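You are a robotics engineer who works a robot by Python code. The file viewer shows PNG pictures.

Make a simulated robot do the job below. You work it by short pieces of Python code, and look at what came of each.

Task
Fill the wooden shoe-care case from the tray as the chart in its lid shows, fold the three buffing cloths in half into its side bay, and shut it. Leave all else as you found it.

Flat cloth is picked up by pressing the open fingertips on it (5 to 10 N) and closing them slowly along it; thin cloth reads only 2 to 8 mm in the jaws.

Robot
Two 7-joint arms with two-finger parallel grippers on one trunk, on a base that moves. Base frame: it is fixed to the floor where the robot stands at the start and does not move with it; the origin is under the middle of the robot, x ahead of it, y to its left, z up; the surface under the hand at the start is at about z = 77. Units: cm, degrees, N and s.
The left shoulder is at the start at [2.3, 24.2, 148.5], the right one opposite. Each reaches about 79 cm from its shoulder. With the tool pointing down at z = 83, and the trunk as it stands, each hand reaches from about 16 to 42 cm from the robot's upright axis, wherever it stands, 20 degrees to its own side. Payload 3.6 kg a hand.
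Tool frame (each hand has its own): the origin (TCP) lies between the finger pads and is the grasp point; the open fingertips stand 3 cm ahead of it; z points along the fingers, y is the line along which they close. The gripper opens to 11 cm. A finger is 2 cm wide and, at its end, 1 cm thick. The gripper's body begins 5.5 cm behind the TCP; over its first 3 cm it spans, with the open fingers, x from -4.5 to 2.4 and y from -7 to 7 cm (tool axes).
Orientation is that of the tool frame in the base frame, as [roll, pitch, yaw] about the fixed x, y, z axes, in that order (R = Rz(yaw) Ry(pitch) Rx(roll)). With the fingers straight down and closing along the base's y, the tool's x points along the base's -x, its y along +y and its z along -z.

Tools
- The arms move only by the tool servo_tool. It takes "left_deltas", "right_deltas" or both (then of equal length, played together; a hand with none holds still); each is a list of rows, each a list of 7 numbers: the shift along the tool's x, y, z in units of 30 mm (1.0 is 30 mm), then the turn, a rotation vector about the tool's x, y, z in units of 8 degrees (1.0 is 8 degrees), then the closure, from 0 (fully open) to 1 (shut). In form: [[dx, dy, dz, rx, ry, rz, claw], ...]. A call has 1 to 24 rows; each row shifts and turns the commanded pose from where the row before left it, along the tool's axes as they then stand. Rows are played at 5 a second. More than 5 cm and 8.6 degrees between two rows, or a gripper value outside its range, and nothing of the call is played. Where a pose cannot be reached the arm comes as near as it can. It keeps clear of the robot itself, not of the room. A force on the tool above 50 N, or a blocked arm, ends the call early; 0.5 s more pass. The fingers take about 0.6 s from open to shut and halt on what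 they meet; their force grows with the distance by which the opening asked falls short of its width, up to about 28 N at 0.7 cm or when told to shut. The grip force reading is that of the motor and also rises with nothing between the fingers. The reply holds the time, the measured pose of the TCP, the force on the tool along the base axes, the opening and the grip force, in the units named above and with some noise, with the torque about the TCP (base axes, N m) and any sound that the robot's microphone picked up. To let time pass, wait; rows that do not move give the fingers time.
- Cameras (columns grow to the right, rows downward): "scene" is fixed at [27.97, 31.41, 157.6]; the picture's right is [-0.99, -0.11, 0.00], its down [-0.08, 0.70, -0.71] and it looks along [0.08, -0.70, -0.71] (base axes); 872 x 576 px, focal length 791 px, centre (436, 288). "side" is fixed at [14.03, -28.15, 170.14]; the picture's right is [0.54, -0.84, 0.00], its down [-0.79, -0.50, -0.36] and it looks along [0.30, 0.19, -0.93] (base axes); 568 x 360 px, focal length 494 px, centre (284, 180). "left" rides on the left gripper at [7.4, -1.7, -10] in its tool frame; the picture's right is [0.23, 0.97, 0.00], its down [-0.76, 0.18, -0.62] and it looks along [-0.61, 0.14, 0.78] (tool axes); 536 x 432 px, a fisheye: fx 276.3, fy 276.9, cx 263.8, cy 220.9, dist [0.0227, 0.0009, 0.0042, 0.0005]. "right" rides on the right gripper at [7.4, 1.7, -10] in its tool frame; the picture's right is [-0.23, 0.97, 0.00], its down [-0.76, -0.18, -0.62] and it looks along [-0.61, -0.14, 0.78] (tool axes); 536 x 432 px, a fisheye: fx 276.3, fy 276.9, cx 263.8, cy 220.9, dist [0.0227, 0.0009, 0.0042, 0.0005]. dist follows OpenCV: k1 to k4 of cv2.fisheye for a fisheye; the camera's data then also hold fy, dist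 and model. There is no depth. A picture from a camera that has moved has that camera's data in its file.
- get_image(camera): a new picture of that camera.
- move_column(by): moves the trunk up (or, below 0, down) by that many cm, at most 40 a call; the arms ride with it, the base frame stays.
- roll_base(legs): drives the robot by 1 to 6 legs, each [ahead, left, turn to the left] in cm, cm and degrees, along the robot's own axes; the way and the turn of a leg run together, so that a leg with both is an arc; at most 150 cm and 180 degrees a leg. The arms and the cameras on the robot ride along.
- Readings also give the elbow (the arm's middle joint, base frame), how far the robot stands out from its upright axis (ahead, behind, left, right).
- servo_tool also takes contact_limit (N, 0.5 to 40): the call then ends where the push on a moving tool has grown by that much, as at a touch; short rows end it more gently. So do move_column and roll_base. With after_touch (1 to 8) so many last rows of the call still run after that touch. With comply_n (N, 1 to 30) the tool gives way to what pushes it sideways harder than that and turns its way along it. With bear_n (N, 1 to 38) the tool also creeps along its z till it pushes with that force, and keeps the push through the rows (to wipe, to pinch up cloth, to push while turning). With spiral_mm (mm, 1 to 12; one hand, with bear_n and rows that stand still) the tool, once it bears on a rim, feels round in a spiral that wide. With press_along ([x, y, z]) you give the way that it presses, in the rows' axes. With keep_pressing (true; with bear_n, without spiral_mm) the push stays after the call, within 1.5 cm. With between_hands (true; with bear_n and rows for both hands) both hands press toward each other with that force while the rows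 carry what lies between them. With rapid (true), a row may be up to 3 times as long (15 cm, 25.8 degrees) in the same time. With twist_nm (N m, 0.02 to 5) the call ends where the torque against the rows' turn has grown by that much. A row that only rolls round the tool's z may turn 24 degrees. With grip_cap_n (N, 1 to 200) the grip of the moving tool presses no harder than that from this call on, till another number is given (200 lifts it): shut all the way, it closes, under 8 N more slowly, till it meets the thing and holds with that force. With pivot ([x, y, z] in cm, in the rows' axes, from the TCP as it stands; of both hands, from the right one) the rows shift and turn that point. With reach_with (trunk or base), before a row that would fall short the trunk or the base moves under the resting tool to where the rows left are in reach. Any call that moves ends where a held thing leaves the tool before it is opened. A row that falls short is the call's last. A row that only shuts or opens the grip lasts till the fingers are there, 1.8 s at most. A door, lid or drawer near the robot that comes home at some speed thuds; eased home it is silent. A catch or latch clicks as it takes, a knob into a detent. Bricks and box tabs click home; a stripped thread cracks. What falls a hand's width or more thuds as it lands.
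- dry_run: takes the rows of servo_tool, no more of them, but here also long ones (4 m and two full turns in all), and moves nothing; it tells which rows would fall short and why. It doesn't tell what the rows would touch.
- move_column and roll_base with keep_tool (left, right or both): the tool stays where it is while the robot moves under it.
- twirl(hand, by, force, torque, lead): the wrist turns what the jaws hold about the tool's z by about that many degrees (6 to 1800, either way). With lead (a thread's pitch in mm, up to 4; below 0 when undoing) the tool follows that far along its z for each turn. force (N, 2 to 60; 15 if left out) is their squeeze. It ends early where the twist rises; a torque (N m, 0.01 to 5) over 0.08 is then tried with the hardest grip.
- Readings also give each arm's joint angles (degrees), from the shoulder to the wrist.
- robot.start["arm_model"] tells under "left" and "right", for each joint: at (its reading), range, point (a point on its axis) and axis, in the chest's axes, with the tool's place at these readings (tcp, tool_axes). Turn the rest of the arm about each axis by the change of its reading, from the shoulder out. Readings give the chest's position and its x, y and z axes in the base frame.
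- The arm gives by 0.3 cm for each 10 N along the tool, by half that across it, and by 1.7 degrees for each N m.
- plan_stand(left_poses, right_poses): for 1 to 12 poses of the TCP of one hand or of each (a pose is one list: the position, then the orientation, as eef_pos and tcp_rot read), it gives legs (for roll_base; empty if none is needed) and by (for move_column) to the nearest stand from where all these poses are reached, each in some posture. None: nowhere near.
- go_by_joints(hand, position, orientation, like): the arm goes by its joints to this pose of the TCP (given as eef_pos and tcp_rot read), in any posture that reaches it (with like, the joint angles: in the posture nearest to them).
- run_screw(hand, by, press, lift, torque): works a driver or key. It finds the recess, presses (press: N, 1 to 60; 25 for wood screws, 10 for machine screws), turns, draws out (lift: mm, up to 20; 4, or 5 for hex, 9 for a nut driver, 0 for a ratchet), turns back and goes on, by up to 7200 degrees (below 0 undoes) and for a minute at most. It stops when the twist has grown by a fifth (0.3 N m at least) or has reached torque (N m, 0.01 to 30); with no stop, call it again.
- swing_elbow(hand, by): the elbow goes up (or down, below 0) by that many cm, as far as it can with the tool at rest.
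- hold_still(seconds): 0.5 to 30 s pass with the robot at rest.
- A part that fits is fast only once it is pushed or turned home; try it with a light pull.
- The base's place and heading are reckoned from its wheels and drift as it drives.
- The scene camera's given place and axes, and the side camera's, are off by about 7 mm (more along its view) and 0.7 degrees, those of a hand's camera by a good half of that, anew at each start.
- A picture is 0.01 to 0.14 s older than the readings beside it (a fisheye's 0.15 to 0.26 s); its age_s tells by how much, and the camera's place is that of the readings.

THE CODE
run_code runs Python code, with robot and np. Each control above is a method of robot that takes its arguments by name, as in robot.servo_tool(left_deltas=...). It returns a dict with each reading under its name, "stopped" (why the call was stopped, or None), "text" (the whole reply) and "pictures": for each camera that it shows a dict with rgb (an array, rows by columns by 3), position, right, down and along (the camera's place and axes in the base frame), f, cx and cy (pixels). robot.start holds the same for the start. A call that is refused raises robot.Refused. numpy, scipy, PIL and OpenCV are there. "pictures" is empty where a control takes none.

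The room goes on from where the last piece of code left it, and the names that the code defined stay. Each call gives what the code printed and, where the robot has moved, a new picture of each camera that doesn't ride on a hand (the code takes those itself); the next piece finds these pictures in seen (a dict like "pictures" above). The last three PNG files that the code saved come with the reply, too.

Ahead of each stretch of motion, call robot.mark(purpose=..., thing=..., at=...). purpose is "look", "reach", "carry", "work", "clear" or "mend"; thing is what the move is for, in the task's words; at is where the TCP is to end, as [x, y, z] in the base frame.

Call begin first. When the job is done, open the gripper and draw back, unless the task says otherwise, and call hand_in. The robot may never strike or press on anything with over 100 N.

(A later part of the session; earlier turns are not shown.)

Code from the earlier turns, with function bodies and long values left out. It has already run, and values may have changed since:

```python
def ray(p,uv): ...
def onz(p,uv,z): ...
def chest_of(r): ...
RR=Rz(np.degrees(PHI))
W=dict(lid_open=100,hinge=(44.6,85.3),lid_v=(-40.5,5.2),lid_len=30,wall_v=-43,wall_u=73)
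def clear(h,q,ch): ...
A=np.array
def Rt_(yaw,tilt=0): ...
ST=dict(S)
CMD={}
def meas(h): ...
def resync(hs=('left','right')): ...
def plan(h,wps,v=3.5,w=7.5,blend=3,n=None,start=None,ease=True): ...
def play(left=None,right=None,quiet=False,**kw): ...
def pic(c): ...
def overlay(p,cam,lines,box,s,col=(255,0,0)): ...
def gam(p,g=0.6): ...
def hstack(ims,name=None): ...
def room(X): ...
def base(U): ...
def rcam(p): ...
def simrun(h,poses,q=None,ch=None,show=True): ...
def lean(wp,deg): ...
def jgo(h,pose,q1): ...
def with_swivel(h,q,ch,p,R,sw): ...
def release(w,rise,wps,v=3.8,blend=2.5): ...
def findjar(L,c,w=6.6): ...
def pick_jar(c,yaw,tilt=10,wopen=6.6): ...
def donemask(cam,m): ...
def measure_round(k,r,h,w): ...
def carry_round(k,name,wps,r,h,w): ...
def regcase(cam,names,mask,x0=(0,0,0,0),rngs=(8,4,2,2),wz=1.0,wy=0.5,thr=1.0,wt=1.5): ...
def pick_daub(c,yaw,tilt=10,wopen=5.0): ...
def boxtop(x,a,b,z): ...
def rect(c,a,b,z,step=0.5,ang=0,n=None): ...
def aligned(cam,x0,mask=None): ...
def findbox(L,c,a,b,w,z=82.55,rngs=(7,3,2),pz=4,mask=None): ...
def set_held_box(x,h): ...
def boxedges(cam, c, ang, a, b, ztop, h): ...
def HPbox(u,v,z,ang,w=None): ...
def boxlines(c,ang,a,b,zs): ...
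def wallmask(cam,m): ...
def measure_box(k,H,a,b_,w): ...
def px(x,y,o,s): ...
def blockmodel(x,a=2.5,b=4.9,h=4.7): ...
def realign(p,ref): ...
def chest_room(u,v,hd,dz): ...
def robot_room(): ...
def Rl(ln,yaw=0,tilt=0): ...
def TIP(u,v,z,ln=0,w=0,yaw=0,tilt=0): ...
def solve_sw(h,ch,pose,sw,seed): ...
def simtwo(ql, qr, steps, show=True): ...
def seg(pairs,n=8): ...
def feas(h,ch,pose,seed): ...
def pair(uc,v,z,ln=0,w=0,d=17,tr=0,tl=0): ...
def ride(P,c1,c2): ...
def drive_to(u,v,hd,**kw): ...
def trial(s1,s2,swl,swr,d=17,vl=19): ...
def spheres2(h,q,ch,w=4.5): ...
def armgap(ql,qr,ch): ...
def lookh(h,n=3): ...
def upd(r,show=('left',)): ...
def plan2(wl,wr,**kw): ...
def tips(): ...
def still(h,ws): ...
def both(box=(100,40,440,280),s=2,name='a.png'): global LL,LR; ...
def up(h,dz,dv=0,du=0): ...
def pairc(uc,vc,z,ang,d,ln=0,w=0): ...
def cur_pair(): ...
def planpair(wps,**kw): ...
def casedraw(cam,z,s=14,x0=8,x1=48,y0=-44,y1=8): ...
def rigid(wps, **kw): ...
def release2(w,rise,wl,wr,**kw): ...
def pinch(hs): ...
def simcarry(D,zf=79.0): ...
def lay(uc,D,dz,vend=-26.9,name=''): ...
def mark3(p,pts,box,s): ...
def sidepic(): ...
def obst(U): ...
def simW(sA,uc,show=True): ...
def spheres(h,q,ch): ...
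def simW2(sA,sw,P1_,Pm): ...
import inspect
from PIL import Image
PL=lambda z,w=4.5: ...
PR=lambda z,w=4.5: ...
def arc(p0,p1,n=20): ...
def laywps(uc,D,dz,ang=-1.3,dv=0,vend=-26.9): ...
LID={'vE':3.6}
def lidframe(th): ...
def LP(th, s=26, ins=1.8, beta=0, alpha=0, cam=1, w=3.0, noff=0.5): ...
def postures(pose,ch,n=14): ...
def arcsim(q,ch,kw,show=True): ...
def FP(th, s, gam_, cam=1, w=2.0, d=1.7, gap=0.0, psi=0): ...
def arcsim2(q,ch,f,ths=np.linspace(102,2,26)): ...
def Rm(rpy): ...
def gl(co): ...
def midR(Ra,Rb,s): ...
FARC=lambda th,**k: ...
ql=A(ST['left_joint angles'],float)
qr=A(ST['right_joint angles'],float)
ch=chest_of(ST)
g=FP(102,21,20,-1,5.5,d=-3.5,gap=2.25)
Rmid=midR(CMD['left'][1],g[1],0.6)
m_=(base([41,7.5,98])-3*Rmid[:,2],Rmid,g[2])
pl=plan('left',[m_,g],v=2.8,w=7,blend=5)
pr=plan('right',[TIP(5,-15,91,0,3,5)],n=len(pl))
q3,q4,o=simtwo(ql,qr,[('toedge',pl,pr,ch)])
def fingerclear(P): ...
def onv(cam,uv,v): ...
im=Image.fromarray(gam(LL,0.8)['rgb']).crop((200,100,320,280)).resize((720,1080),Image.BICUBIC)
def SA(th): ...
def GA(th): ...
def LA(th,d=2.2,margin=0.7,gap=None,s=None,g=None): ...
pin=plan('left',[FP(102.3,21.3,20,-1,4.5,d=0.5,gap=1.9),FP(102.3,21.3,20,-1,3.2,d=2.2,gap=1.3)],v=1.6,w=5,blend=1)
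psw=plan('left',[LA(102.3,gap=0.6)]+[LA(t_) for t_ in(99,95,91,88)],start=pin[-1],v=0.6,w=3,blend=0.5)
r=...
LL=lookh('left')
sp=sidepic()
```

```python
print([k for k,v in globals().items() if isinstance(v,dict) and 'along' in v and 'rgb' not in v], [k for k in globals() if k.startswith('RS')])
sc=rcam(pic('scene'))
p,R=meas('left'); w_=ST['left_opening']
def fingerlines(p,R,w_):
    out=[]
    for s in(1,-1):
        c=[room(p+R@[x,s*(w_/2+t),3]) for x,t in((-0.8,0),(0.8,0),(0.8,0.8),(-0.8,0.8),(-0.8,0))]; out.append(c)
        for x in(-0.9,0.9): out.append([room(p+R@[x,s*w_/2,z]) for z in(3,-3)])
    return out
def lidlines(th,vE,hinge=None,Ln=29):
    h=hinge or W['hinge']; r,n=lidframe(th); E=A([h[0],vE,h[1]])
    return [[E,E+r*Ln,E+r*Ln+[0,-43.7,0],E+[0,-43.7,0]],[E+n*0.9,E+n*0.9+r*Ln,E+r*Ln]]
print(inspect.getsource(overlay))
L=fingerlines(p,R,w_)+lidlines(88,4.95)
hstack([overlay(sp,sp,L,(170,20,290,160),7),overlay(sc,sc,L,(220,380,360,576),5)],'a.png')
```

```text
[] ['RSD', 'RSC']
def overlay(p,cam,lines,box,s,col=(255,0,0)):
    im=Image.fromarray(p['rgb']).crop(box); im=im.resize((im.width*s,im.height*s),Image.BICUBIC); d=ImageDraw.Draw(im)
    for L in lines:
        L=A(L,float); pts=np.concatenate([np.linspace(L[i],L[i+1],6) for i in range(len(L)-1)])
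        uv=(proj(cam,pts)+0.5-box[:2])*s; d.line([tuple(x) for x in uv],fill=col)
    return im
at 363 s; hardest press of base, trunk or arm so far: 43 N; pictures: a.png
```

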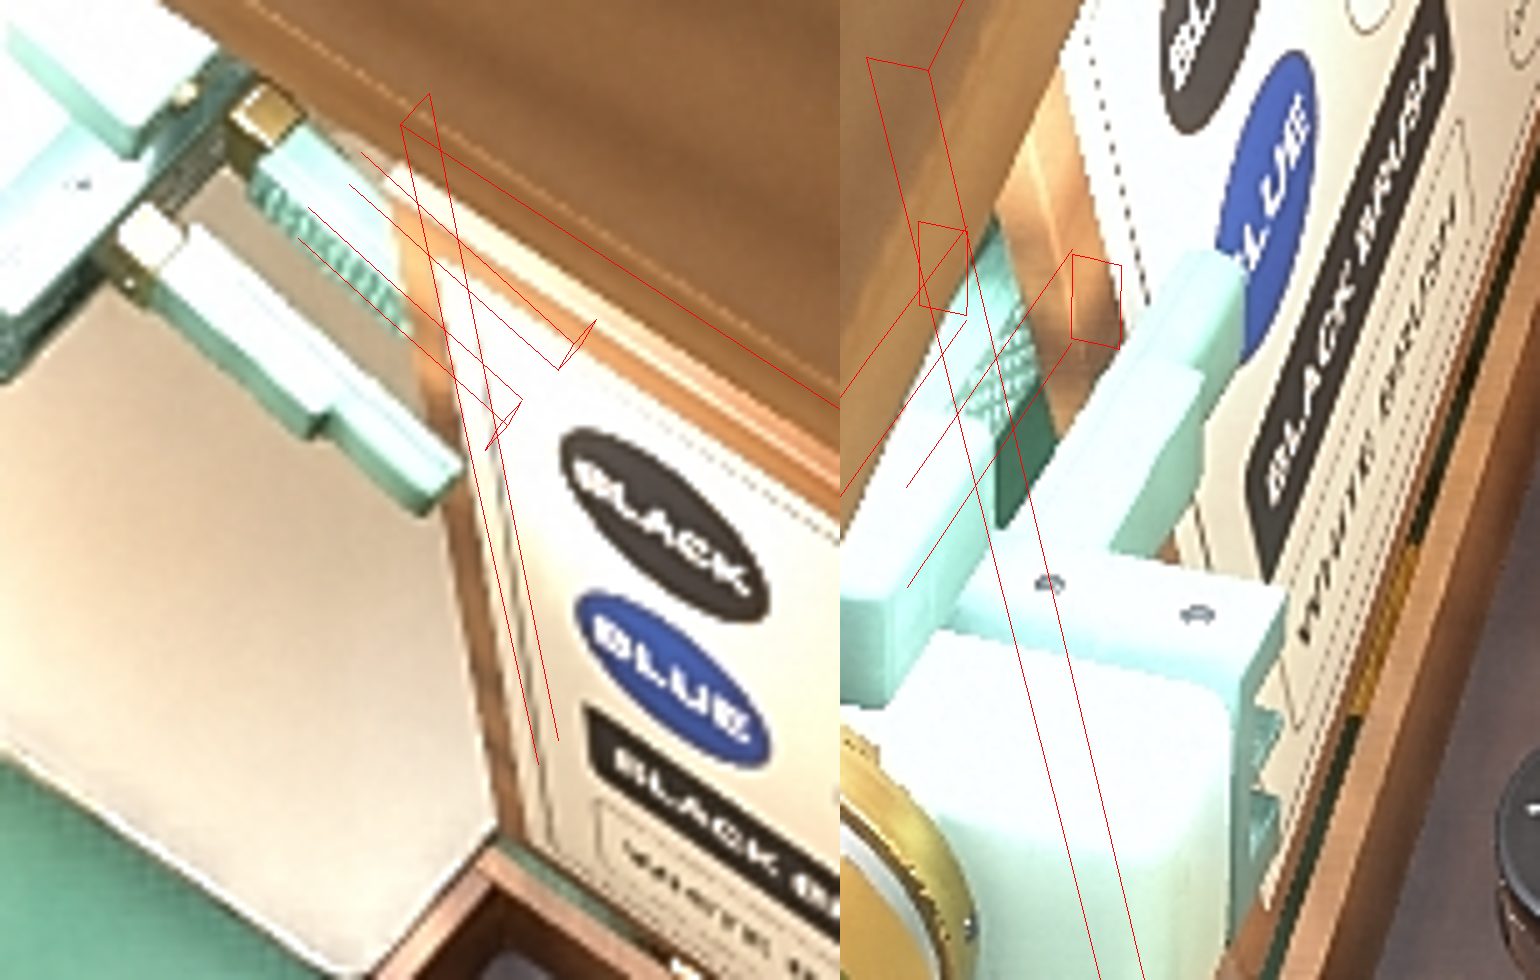

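```python
ths=np.linspace(85,10,26)
pdn=plan('left',[LA(t_) for t_ in ths],v=1.7,w=4.2,blend=0.5)
q=A(ST['left_joint angles'],float); ch=chest_of(ST)
qs,wo,em=arcsim2(q,ch,LA,ths); print(len(pdn),qs[-1].round(),em,wo,[round(11*(1-p[2]),1) for p in pdn])
W['lid_open']=10
print(clear('right',A(ST['right_joint angles'],float),ch))
if em<0.2 and wo['shelf']>3 and wo['lid']>2 and wo['case']>2:
    robot.mark(purpose='work',thing='swing the case lid shut',at=pdn[-1][0].tolist())
    r=play(left=pdn); print(r['text'][:300]); print([l for l in r['text'].split('\n') if 'sound' in l or 'hear' in l])
    print(tips())
    LL=lookh('left'); LR=lookh('right')
    hstack([Image.fromarray(gam(LL,0.7)['rgb']).resize((893,720),Image.BICUBIC),Image.fromarray(gam(LR,0.7)['rgb']).resize((893,720),Image.BICUBIC)],'a.png')
```

```text
22 [ -16.   28.  -22.  115.   58.  -47. -107.] 0.00036825329038816244 {'shelf': 6.6, 'lid': 4.9, 'wallR': 46.0, 'wallB': 20.7, 'case': 8.3, 'table': 13.0, 'cabinet': 18.6, 'chest': 9.9} [1.7, 1.7, 1.8, 1.8, 1.9, 1.9, 2.0, 2.1, 2.1, 2.2, 2.3, 2.4, 2.5, 2.7, 2.8, 2.9, 3.0, 3.2, 3.3, 3.4, 3.5, 3.6]
{'shelf': 27.8, 'lid': 11.7, 'wallR': 5.1, 'wallB': 62.0, 'case': 15.6, 'table': 23.0, 'cabinet': 72.7}
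left t 367.3 pos [21.68, 1.74, 91.34] rot [128.4, 6.3, -0.8] F [-0.9, 3.0, -2.9] open 3.41 1.9
   q [-16, 28, -22, 115, 59, -47, -108] elb [14.0, 44.0, 108.0] sw 36 {'lid': 5.2} cmd err [ 0.1   0.11 -0.08]
time_s: 367.3
left_eef_pos: [21.68, 1.74, 91.34]
left_tcp_rot: [128.4, 6.3, -0.8]
left_contact_force: [-0.9, 3.0, -2.9]
left_moment: [0.06, 0.04, 0.01]
left_opening: 3.41
left_finger_force: 1.9
left_joint angles: [-16.1, 27.9, -21.6, 114.7, 58.7, -47.3, -107.7]
left_elbow: [13.5, 43.5, 107.7]
right_
[]
[array([21.67,  2.25, 89.49]), array([  4.95, -15.01,  90.98])]
at 367 s; hardest press of base, trunk or arm so far: 43 N; pictures: scene, side, a.png
```

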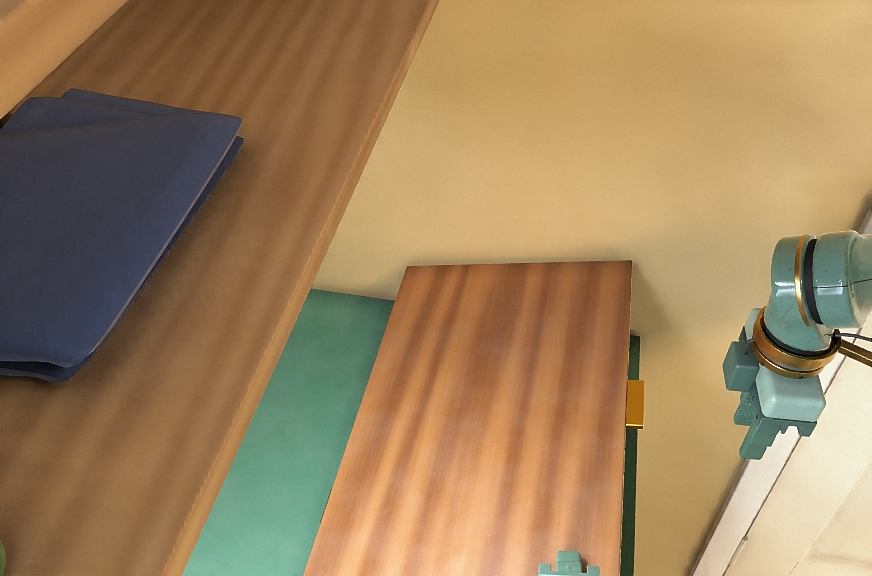

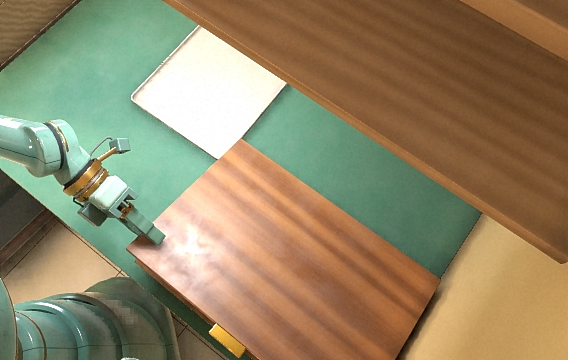

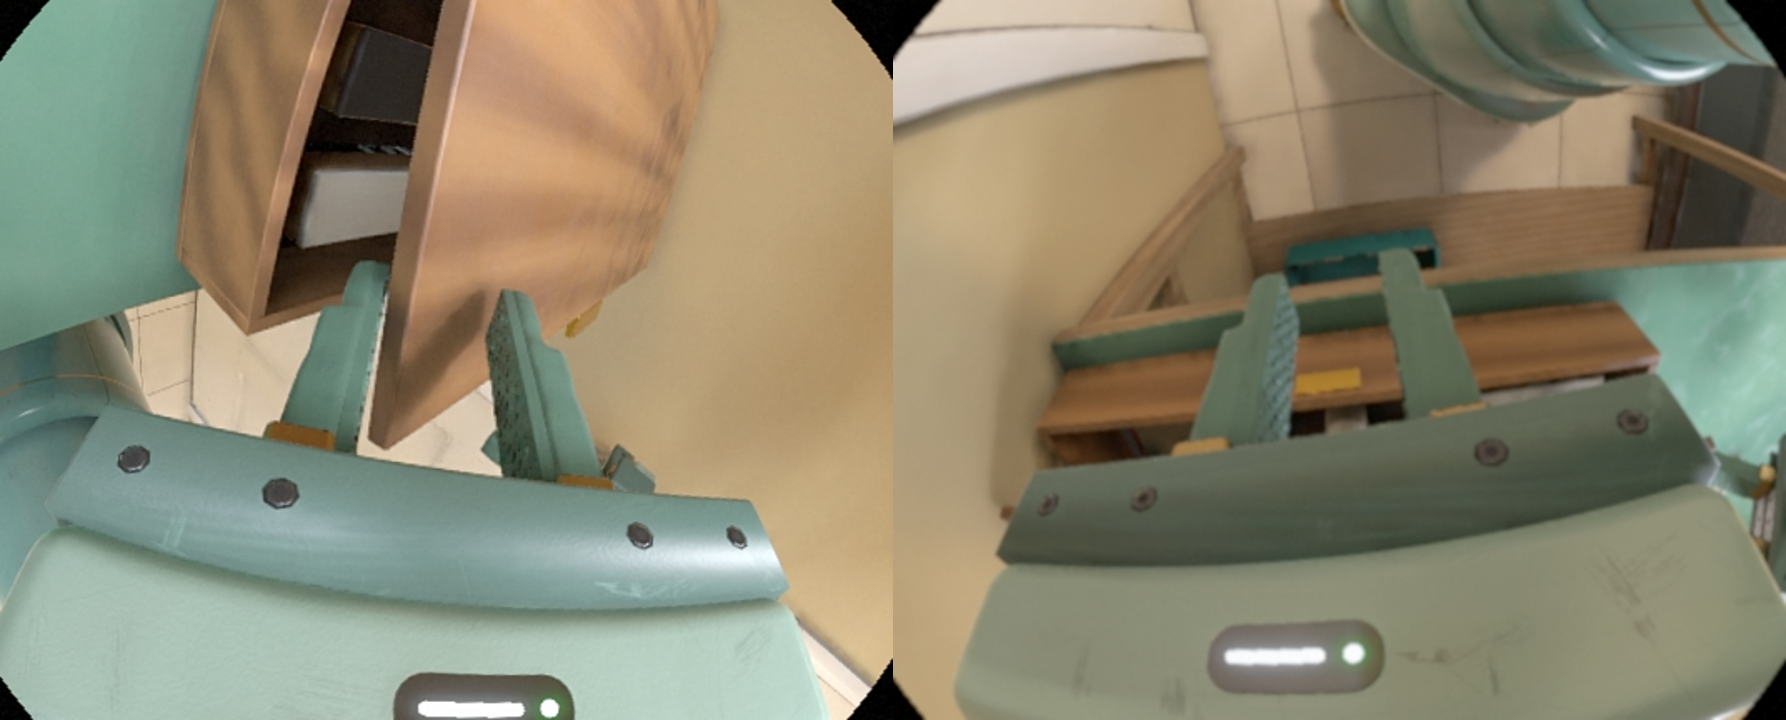

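```python
k=893/536; P_=lambda x,y:(x/k-0.2,y/k-0.2)
print('cam',LL['position'].round(2))
for zt in (77.0,77.3):
    b0=onz(LL,P_(179,258),zt); print('bottom corner',b0.round(2))
    for nm,pt in(('top corner',(247,333)),('top outer',(283,150)),('top outer',(331,0)),('lid low corner',(369,437)),('lid low',(410,170)),('lid low',(444,0)),('lid top corner',(386,448))):
        print('   ',nm,onv(LL,P_(*pt),b0[1]).round(2))
p,R=meas('left'); w_=ST['left_opening']
L=[]
for s in(1,-1):
    L.append([room(p+R@[x,s*(w_/2+t),3]) for x,t in((-1,0),(1,0),(1,1),(-1,1),(-1,0))])
    for x in(-1,1): L.append([room(p+R@[x,s*w_/2,z]) for z in(3,-3)])
overlay(gam(LL,0.7),LL,L,(90,60,360,300),4).save('a.png')
print([np.round(l[:4],2).tolist() for l in (L[0],L[3])])
```

```text
cam [28.75 14.19 95.34]
bottom corner [16.79  5.1  77.  ]
    top corner [16.86  5.1  83.47]
    top outer [24.43  5.1  83.56]
    top outer [29.31  5.1  83.76]
    lid low corner [17.68  5.1  90.46]
    lid low [25.85  5.1  88.62]
    lid low [30.03  5.1  87.7 ]
    lid top corner [17.87  5.1  91.18]
bottom corner [16.98  5.25 77.3 ]
    top corner [17.06  5.25 83.67]
    top outer [24.5   5.25 83.76]
    top outer [29.3   5.25 83.95]
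    lid low corner [17.86  5.25 90.54]
    lid low [25.89  5.25 88.73]
    lid low [30.01  5.25 87.82]
    lid top corner [18.04  5.25 91.25]
[[[20.92, 1.12, 90.93], [22.9, 1.29, 90.71], [23.04, 0.68, 91.49], [21.06, 0.51, 91.7]], [[20.44, 3.2, 88.27], [22.42, 3.37, 88.05], [22.28, 3.99, 87.27], [20.3, 3.82, 87.49]]]
at 367 s; hardest press of base, trunk or arm so far: 43 N; pictures: a.png
```

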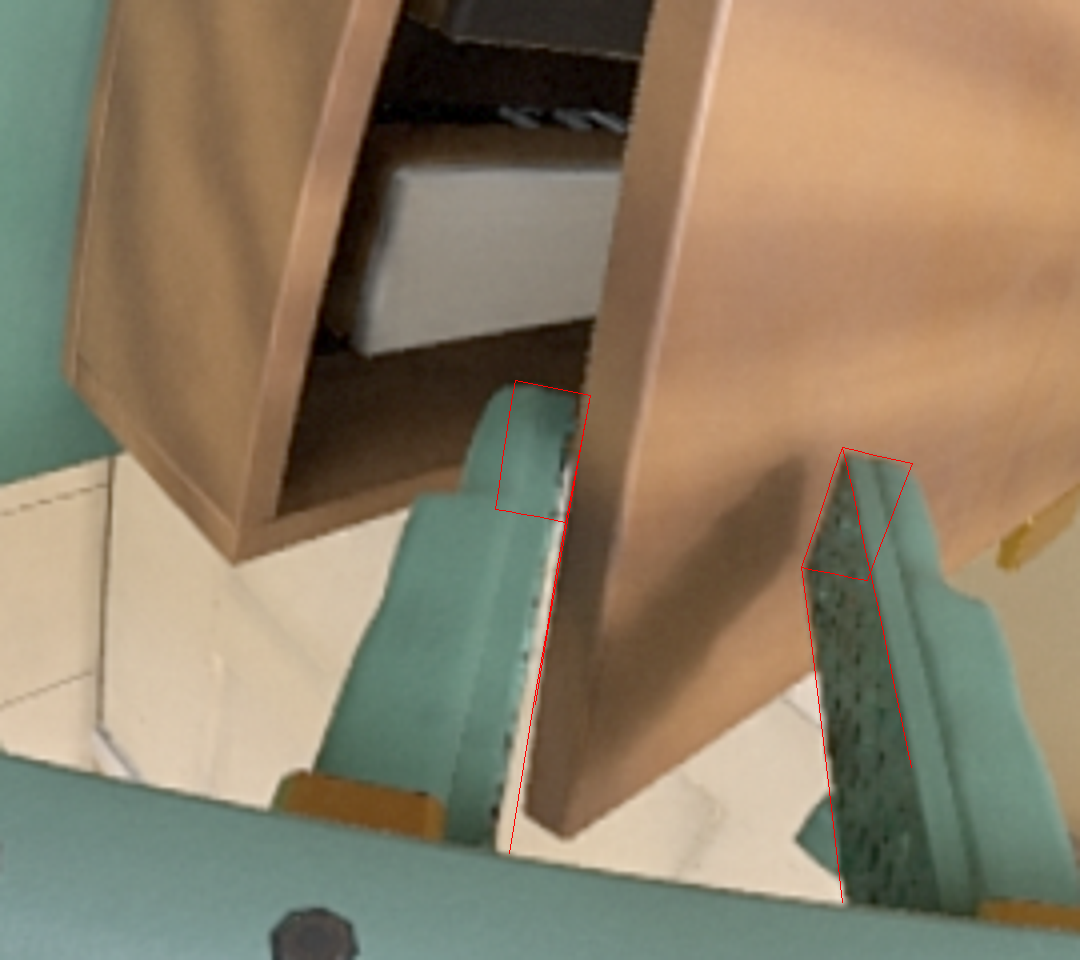

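```python
W['hinge']=(46.3,84.1)
def CP(u,v,z,th=2.5,g=38,w=3.6):
    p,R,c=FP(th,25.5,g,-1,w=w); m=R[:,1]*np.sign(R[2,1]); return (base([u,v,z])+m*w/2-3*R[:,2],R,c)
def Cnow():
    p,R=meas('left'); m=R[:,1]*np.sign(R[2,1]); return room(p+3*R[:,2]-m*ST['left_opening']/2)
p,R,c=CMD['left']; m=R[:,1]*np.sign(R[2,1]); wc=11*(1-c); print(Cnow().round(2),room(p+3*R[:,2]-m*wc/2).round(2),wc)
pa=plan('left',[CP(21.1,3.9,85.6,4,38,wc)],v=0.55,w=2)
pb=plan('left',[CP(21.0,4.05,84.9,3,38,wc),CP(21.0,4.05,84.0,2.5,38,wc)],start=pa[-1],v=0.12,w=2,blend=0.2,ease=False)
print(len(pa),len(pb))
robot.mark(purpose='work',thing='ease the case lid home',at=pb[-1][0].tolist())
r=play(left=pa+pb,contact_limit=3); print(r['stopped']); print(Cnow().round(2))
LL=lookh('left')
Image.fromarray(gam(LL,0.7)['rgb']).crop((90,0,360,300)).resize((945,1050),Image.BICUBIC).save('a.png')
```

```text
[21.43  3.29 88.16] [21.34  3.22 88.17] 3.580994898493989
7 14
STOPPED: stopped in row 8 (left hand): the force on the tool changed by as much as was asked; the commanded pose now lies on the row's line, as far along as the tool got
left t 369.4 pos [21.39, 2.43, 88.81] rot [128.4, 3.0, -3.5] F [-1.0, 2.1, -3.3] open 3.41 1.9
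   q [-16, 29, -24, 110, 59, -41, -116] elb [14.0, 44.0, 108.0] sw 39 {'lid': 4.8} cmd err [ 0.25 -0.07  1.55]
stopped in row 8 (left hand): the force on the tool changed by as much as was asked; the commanded pose now lies on the row's line, as far along as the tool got
[21.2   3.97 85.61]
at 369 s; hardest press of base, trunk or arm so far: 43 N; pictures: scene, side, a.png
```

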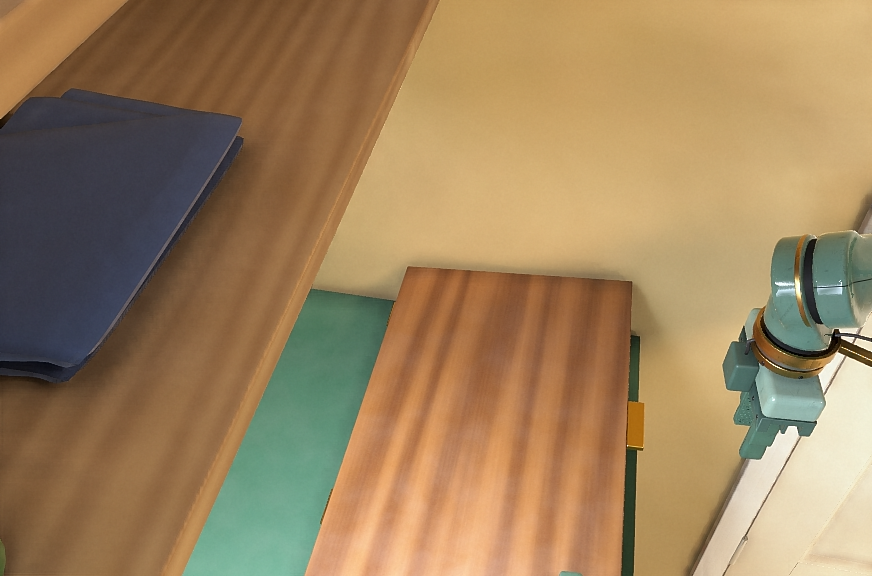

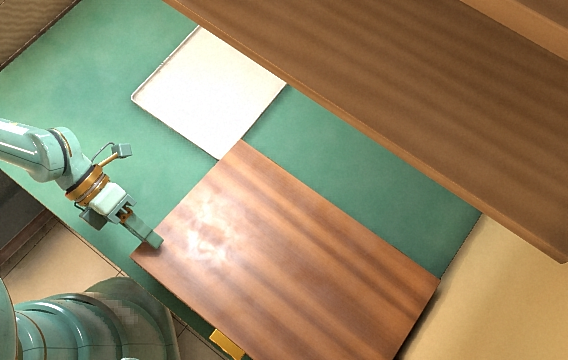

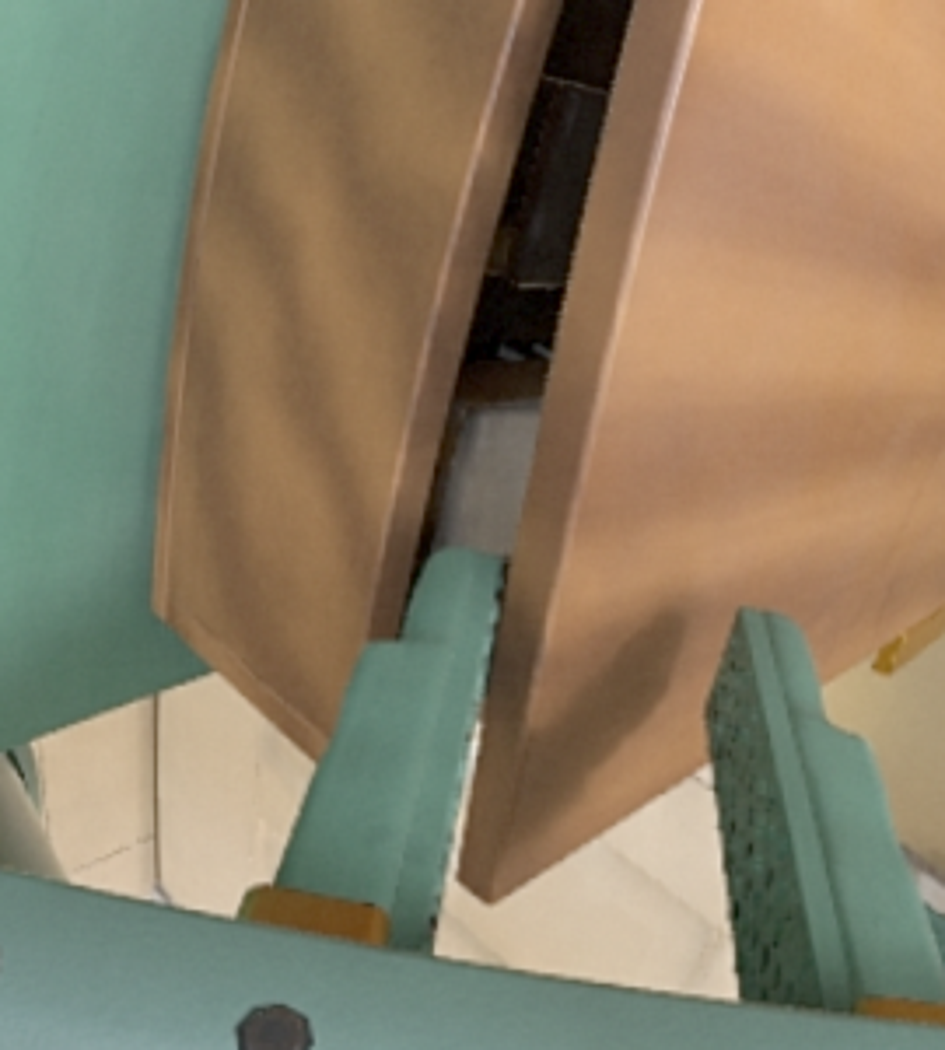

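```python
Q_=lambda x,y:(x/3.5+90-0.36,y/3.5-0.36)
c1=A([28.75,14.19,95.34]); print(LL['position'].round(2))
b0=onz(LL,Q_(152,612),77.3); print('bottom corner',b0.round(2))
def tri2(o1,d1,o2,d2):
    t=np.linalg.lstsq(np.stack([d1,-d2],1),o2-o1,rcond=None)[0]; return (o1+d1*t[0]).round(2),(o2+d2*t[1]).round(2)
print(tri2(c1,A([16.98,5.25,77.3])-c1,LL['position'],ray(LL,Q_(152,612))))
for v in (4.8,5.2,5.6):
    prev=[(c1+(A(x)-c1)*(v-c1[1])/(5.25-c1[1])).round(2) for x in([17.06,5.25,83.67],[24.5,5.25,83.76],[29.3,5.25,83.95])]
    print(v,'prev',[x[[0,2]].tolist() for x in prev],'now',[onv(LL,Q_(*x),v).round(2)[[0,2]].tolist() for x in((372,630),(432,320),(520,0))])
    print('     lid low',[onv(LL,Q_(*x),v).round(2)[[0,2]].tolist() for x in((458,880),(548,370),(632,0))],'lid top',[onv(LL,Q_(*x),v).round(2)[[0,2]].tolist() for x in((492,903),(607,370),(697,0))])
print(Cnow().round(2))
```

```text
[28.58 14.48 93.27]
bottom corner [16.84  5.25 77.3 ]
(array([17.47,  5.62, 78.05]), array([17.4 ,  5.7 , 78.07]))
4.8 prev [[16.47, 83.08], [24.29, 83.18], [29.33, 83.38]] now [[19.96, 83.7], [25.16, 83.6], [29.72, 83.64]]
     lid low [[16.64, 86.7], [25.24, 85.82], [29.98, 85.38]] lid top [[16.78, 87.49], [25.59, 86.69], [30.15, 86.26]]
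5.2 prev [[16.99, 83.6], [24.48, 83.7], [29.3, 83.89]] now [[20.31, 84.09], [25.3, 84.0], [29.68, 84.04]]
     lid low [[17.14, 86.97], [25.38, 86.13], [29.93, 85.71]] lid top [[17.27, 87.73], [25.71, 86.96], [30.08, 86.55]]
5.6 prev [[17.52, 84.13], [24.67, 84.21], [29.28, 84.4]] now [[20.67, 84.49], [25.44, 84.4], [29.63, 84.44]]
     lid low [[17.63, 87.24], [25.52, 86.44], [29.87, 86.03]] lid top [[17.75, 87.97], [25.84, 87.23], [30.02, 86.84]]
[21.2   3.97 85.61]
at 369 s; hardest press of base, trunk or arm so far: 43 N; pictures: none, as the robot has not moved
```

```python
p0,R0,c0_=CMD['left']
pb=[(p0+A([0,0,-d_]),R0,c0_) for d_ in (0.2,0.4,0.55,0.65,0.75,0.85,0.95,1.05,1.15,1.25,1.35)]
robot.mark(purpose='work',thing='ease the case lid home',at=pb[-1][0].tolist())
r=play(left=pb,contact_limit=3); print(r['stopped']); print(Cnow().round(2))
LL=lookh('left')
Image.fromarray(gam(LL,0.7)['rgb']).crop((90,0,360,300)).resize((945,1050),Image.BICUBIC).save('a.png')
```

```text
STOPPED: stopped in row 11 (left hand): the force on the tool changed by as much as was asked; the commanded pose now lies on the row's line, as far along as the tool got
left t 372.2 pos [21.41, 2.4, 87.92] rot [128.0, 2.3, -3.6] F [-0.4, 0.2, 2.2] open 3.63 0.1
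   q [-15, 30, -26, 108, 60, -38, -119] elb [14.0, 44.0, 108.0] sw 40 {'lid': 4.4} cmd err [ 0.02 -0.03  0.46]
stopped in row 11 (left hand): the force on the tool changed by as much as was asked; the commanded pose now lies on the row's line, as far along as the tool got
[21.25  3.99 84.65]
at 372 s; hardest press of base, trunk or arm so far: 43 N; pictures: scene, side, a.png
```

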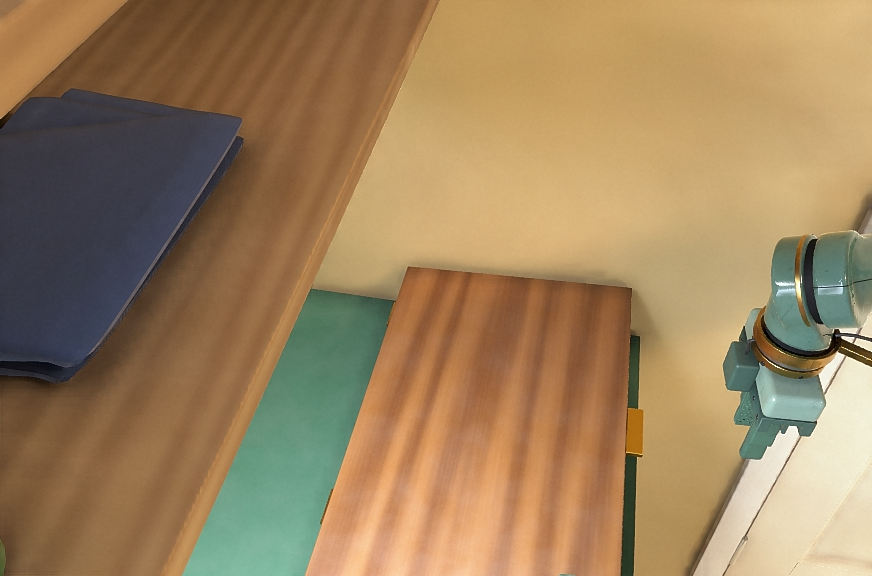

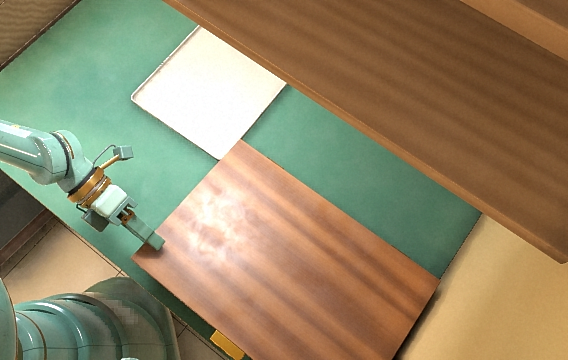

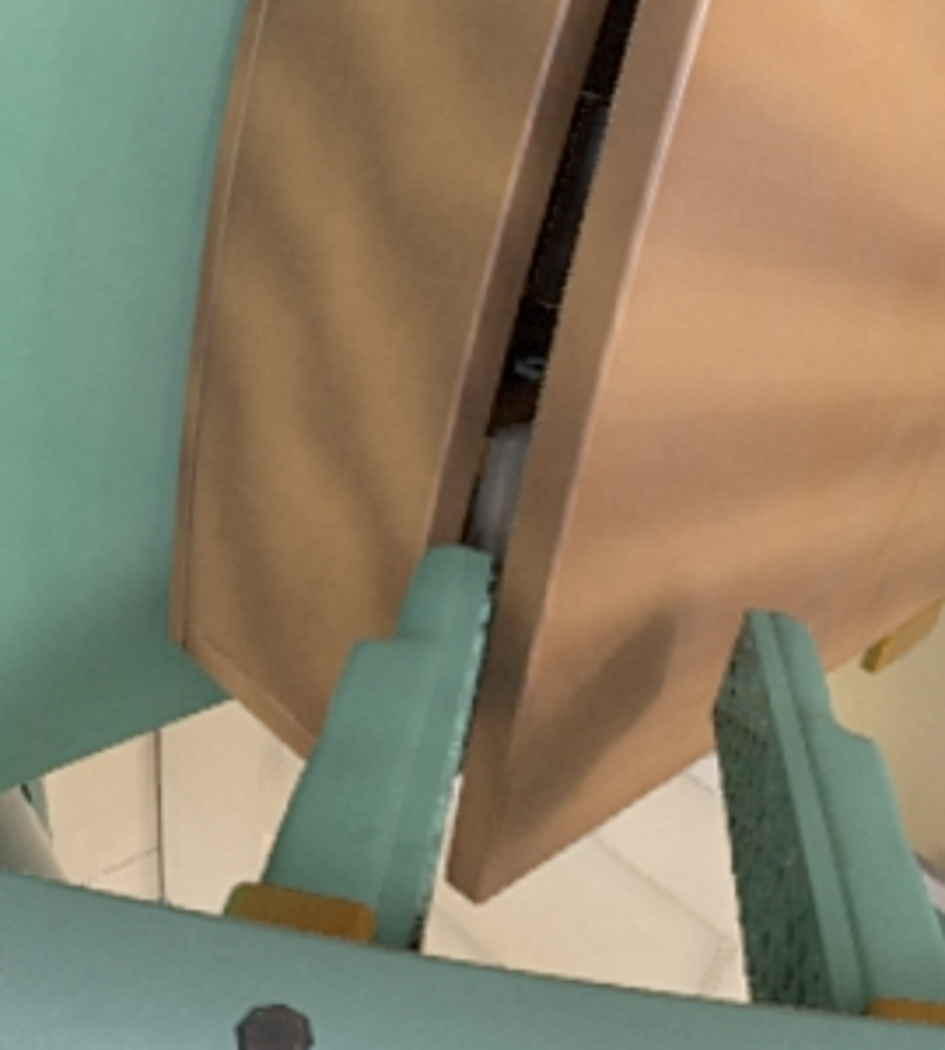

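```python
resync(('left',)); C0=Cnow(); p0,R0,c0_=CMD['left']
def CR(v,z): return (p0+RR@A([0,v-C0[1],z-C0[2]]),R0,c0_)
pc=plan('left',[CR(4.15,84.8),CR(4.58,84.8),CR(5.25,84.08),CR(5.75,83.75)],v=0.17,w=2,blend=0.1,ease=False)
pd_=plan('left',[CR(7.2,84.2)],start=pc[-1],v=0.6,w=2)
print(len(pc),len(pd_))
robot.mark(purpose='work',thing='ease the case lid home',at=pd_[-1][0].tolist())
r=play(left=pc+pd_,contact_limit=10); print(r['stopped']); print(Cnow().round(2)); print(r['text'])
LL=lookh('left')
Image.fromarray(gam(LL,0.7)['rgb']).crop((90,0,420,300)).resize((1155,1050),Image.BICUBIC).save('a.png')
```

```text
14 4
   heard : thud
left t 376.2 pos [21.77, 5.61, 87.4] rot [128.0, 2.4, -3.6] F [-0.1, -0.4, -0.2] open 3.65 0.1
   q [-18, 35, -26, 109, 64, -32, -123] elb [15.0, 46.0, 110.0] sw 53 {} cmd err [ 0.04  0.01 -0.07]
None
[21.28  7.22 84.12]
time_s: 376.2
left_eef_pos: [21.77, 5.61, 87.4]
left_tcp_rot: [128.0, 2.4, -3.6]
left_contact_force: [-0.1, -0.4, -0.2]
left_moment: [0.03, 0.0, -0.01]
left_opening: 3.65
left_finger_force: 0.1
left_joint angles: [-18.4, 35.4, -25.8, 108.7, 63.7, -32.4, -123.1]
left_elbow: [15.39, 46.3, 109.81]
right_eef_pos: [3.09, -16.15, 93.96]
right_tcp_rot: [-180.0, 0.0, 179.1]
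right_contact_force: [-0.1, 0.0, 0.5]
right_moment: [-0.01, -0.02, 0.01]
right_opening: 2.95
right_finger_force: 0.0
right_joint angles: [30.8, 33.9, -65.1, 117.5, 80.8, -119.7, 67.8]
right_elbow: [-23.61, -27.19, 111.7]
left joints allow a turn about the tool's z of: [220.0, -260.0]
trunk travel left (down, up): [-46.6, 29.7]
robot x, y, heading: [-9.82, 13.86, -42.4]
stands out: [36.0, 32.0, 49.0, 47.0]
chest position: [-8.88, 12.68, 135.26]
chest axes: [[0.7361, -0.6757, -0.0402], [0.6762, 0.7367, 0.0], [0.0297, -0.0272, 0.9992]]
heard: thud
hardest press of base, trunk or arm so far: 43 N
stops so far: 1
at 376 s; hardest press of base, trunk or arm so far: 43 N; pictures: scene, side, a.png
```

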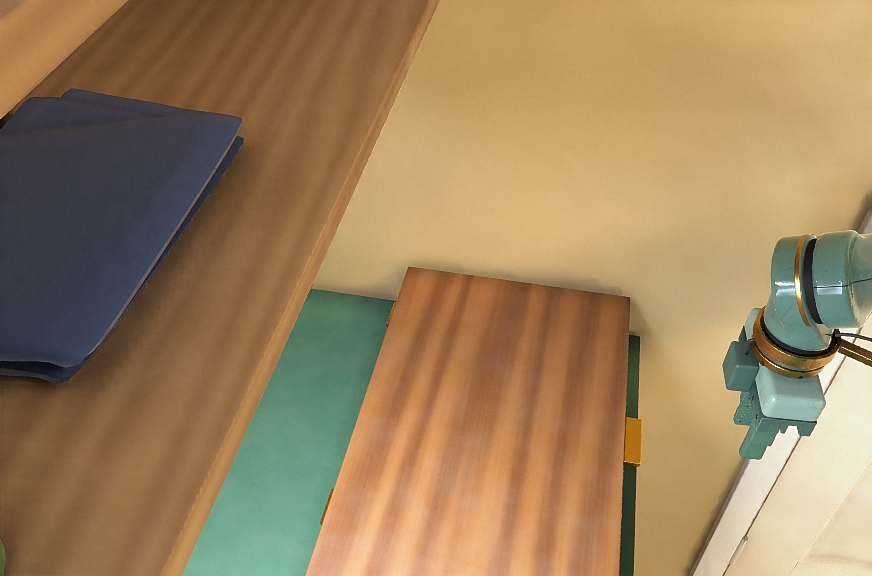

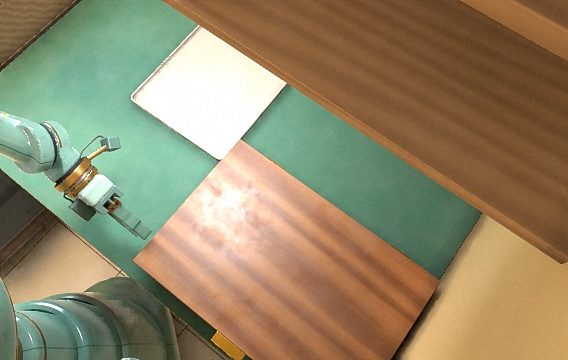

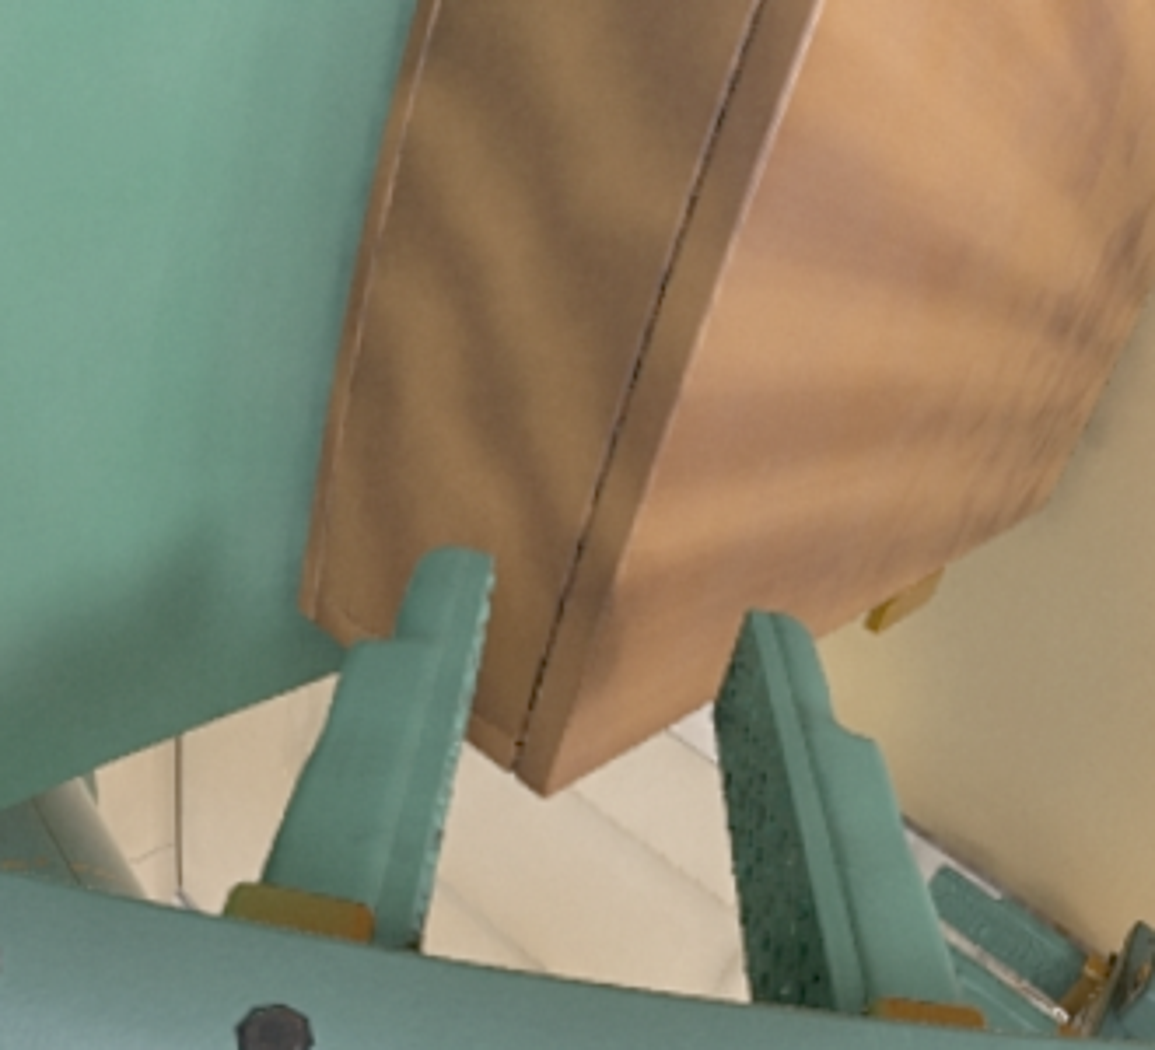

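```python
W['lid_open']=0
p0,R0,c0_=CMD['left']
Rb=midR(R0,Rt_(-140,0),0.45)
tgt=(base([24,17,93])-3*Rb[:,2],Rb,0.0)
pl=plan('left',[(p0+RR@A([0,3,2.5]),R0,0.5),tgt],v=2.2,w=5,blend=2.5)
pr=plan('right',[TIP(3.5,-14,92,0,11,5)],n=len(pl))
q3,q4,o=simtwo(A(ST['left_joint angles'],float),A(ST['right_joint angles'],float),[('back',pl,pr,chest_of(ST))]); print(o,len(pl))
if max(o[0][2])<0.2 and o[0][0]['shelf']>4 and o[0][1]['wallR']>2.5 and o[0][0]['case']>2:
    robot.mark(purpose='clear',thing='draw back from the shut case',at=tgt[0].tolist())
    r=play(left=pl,right=pr); print(tips(), r.get('heard'))
    LL=lookh('left'); LR=lookh('right'); sp=sidepic()
    hstack([Image.fromarray(gam(LL,0.8)['rgb']).resize((893,720),Image.BICUBIC),Image.fromarray(gam(LR,0.8)['rgb']).resize((893,720),Image.BICUBIC)],'a.png')
    st=robot.start['pictures']
    hstack([Image.fromarray(st['side']['rgb']).resize((950,602)),Image.fromarray(sp['rgb']).resize((950,602))],'o1.png')
    hstack([Image.fromarray(st['scene']['rgb']),Image.fromarray(pic('scene')['rgb'])],'o2.png')
```

```text
back L [-32, 44, -5, 136, 58, -72, -71] sw64 {} R [30, 35, -66, 122, 82, -122, 72] sw54 {} e0.0/0.0 gap22.2
[({'shelf': 13.8, 'lid': 10.3, 'wallR': 50.8, 'wallB': 40.6, 'case': 10.2, 'table': 9.8, 'cabinet': 20.1, 'chest': 12.4}, {'shelf': 27.9, 'lid': 16.5, 'wallR': 4.8, 'wallB': 62.1, 'case': 15.7, 'table': 23.1, 'cabinet': 72.4, 'chest': 9.0}, [np.float64(0.01817231836631158), np.float64(0.0017857139813464394)], 22.191839728290958)] 9
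left t 378.4 pos [25.24, 15.29, 95.53] rot [151.5, 5.7, 13.6] F [-0.2, -0.3, -0.1] open 10.96 0.1
   q [-32, 44, -5, 135, 58, -72, -72] elb [16.0, 52.0, 115.0] sw 64 {} cmd err [ 0.09  0.   -0.1 ]
right t 378.4 pos [1.68, -14.98, 94.94] rot [179.9, 0.1, 179.0] F [0.1, -0.2, 0.4] open 11.0 0.1
   q [30, 35, -66, 122, 82, -122, 72] elb [-24.0, -27.0, 112.0] sw 54 {'wallR': 4.8} cmd err [-0.06 -0.02 -0.06]
[array([24.09, 17.01, 92.91]), array([  3.44, -14.02,  91.94])] None
at 378 s; hardest press of base, trunk or arm so far: 43 N; pictures: scene, side, a.png, o1.png, o2.png
```

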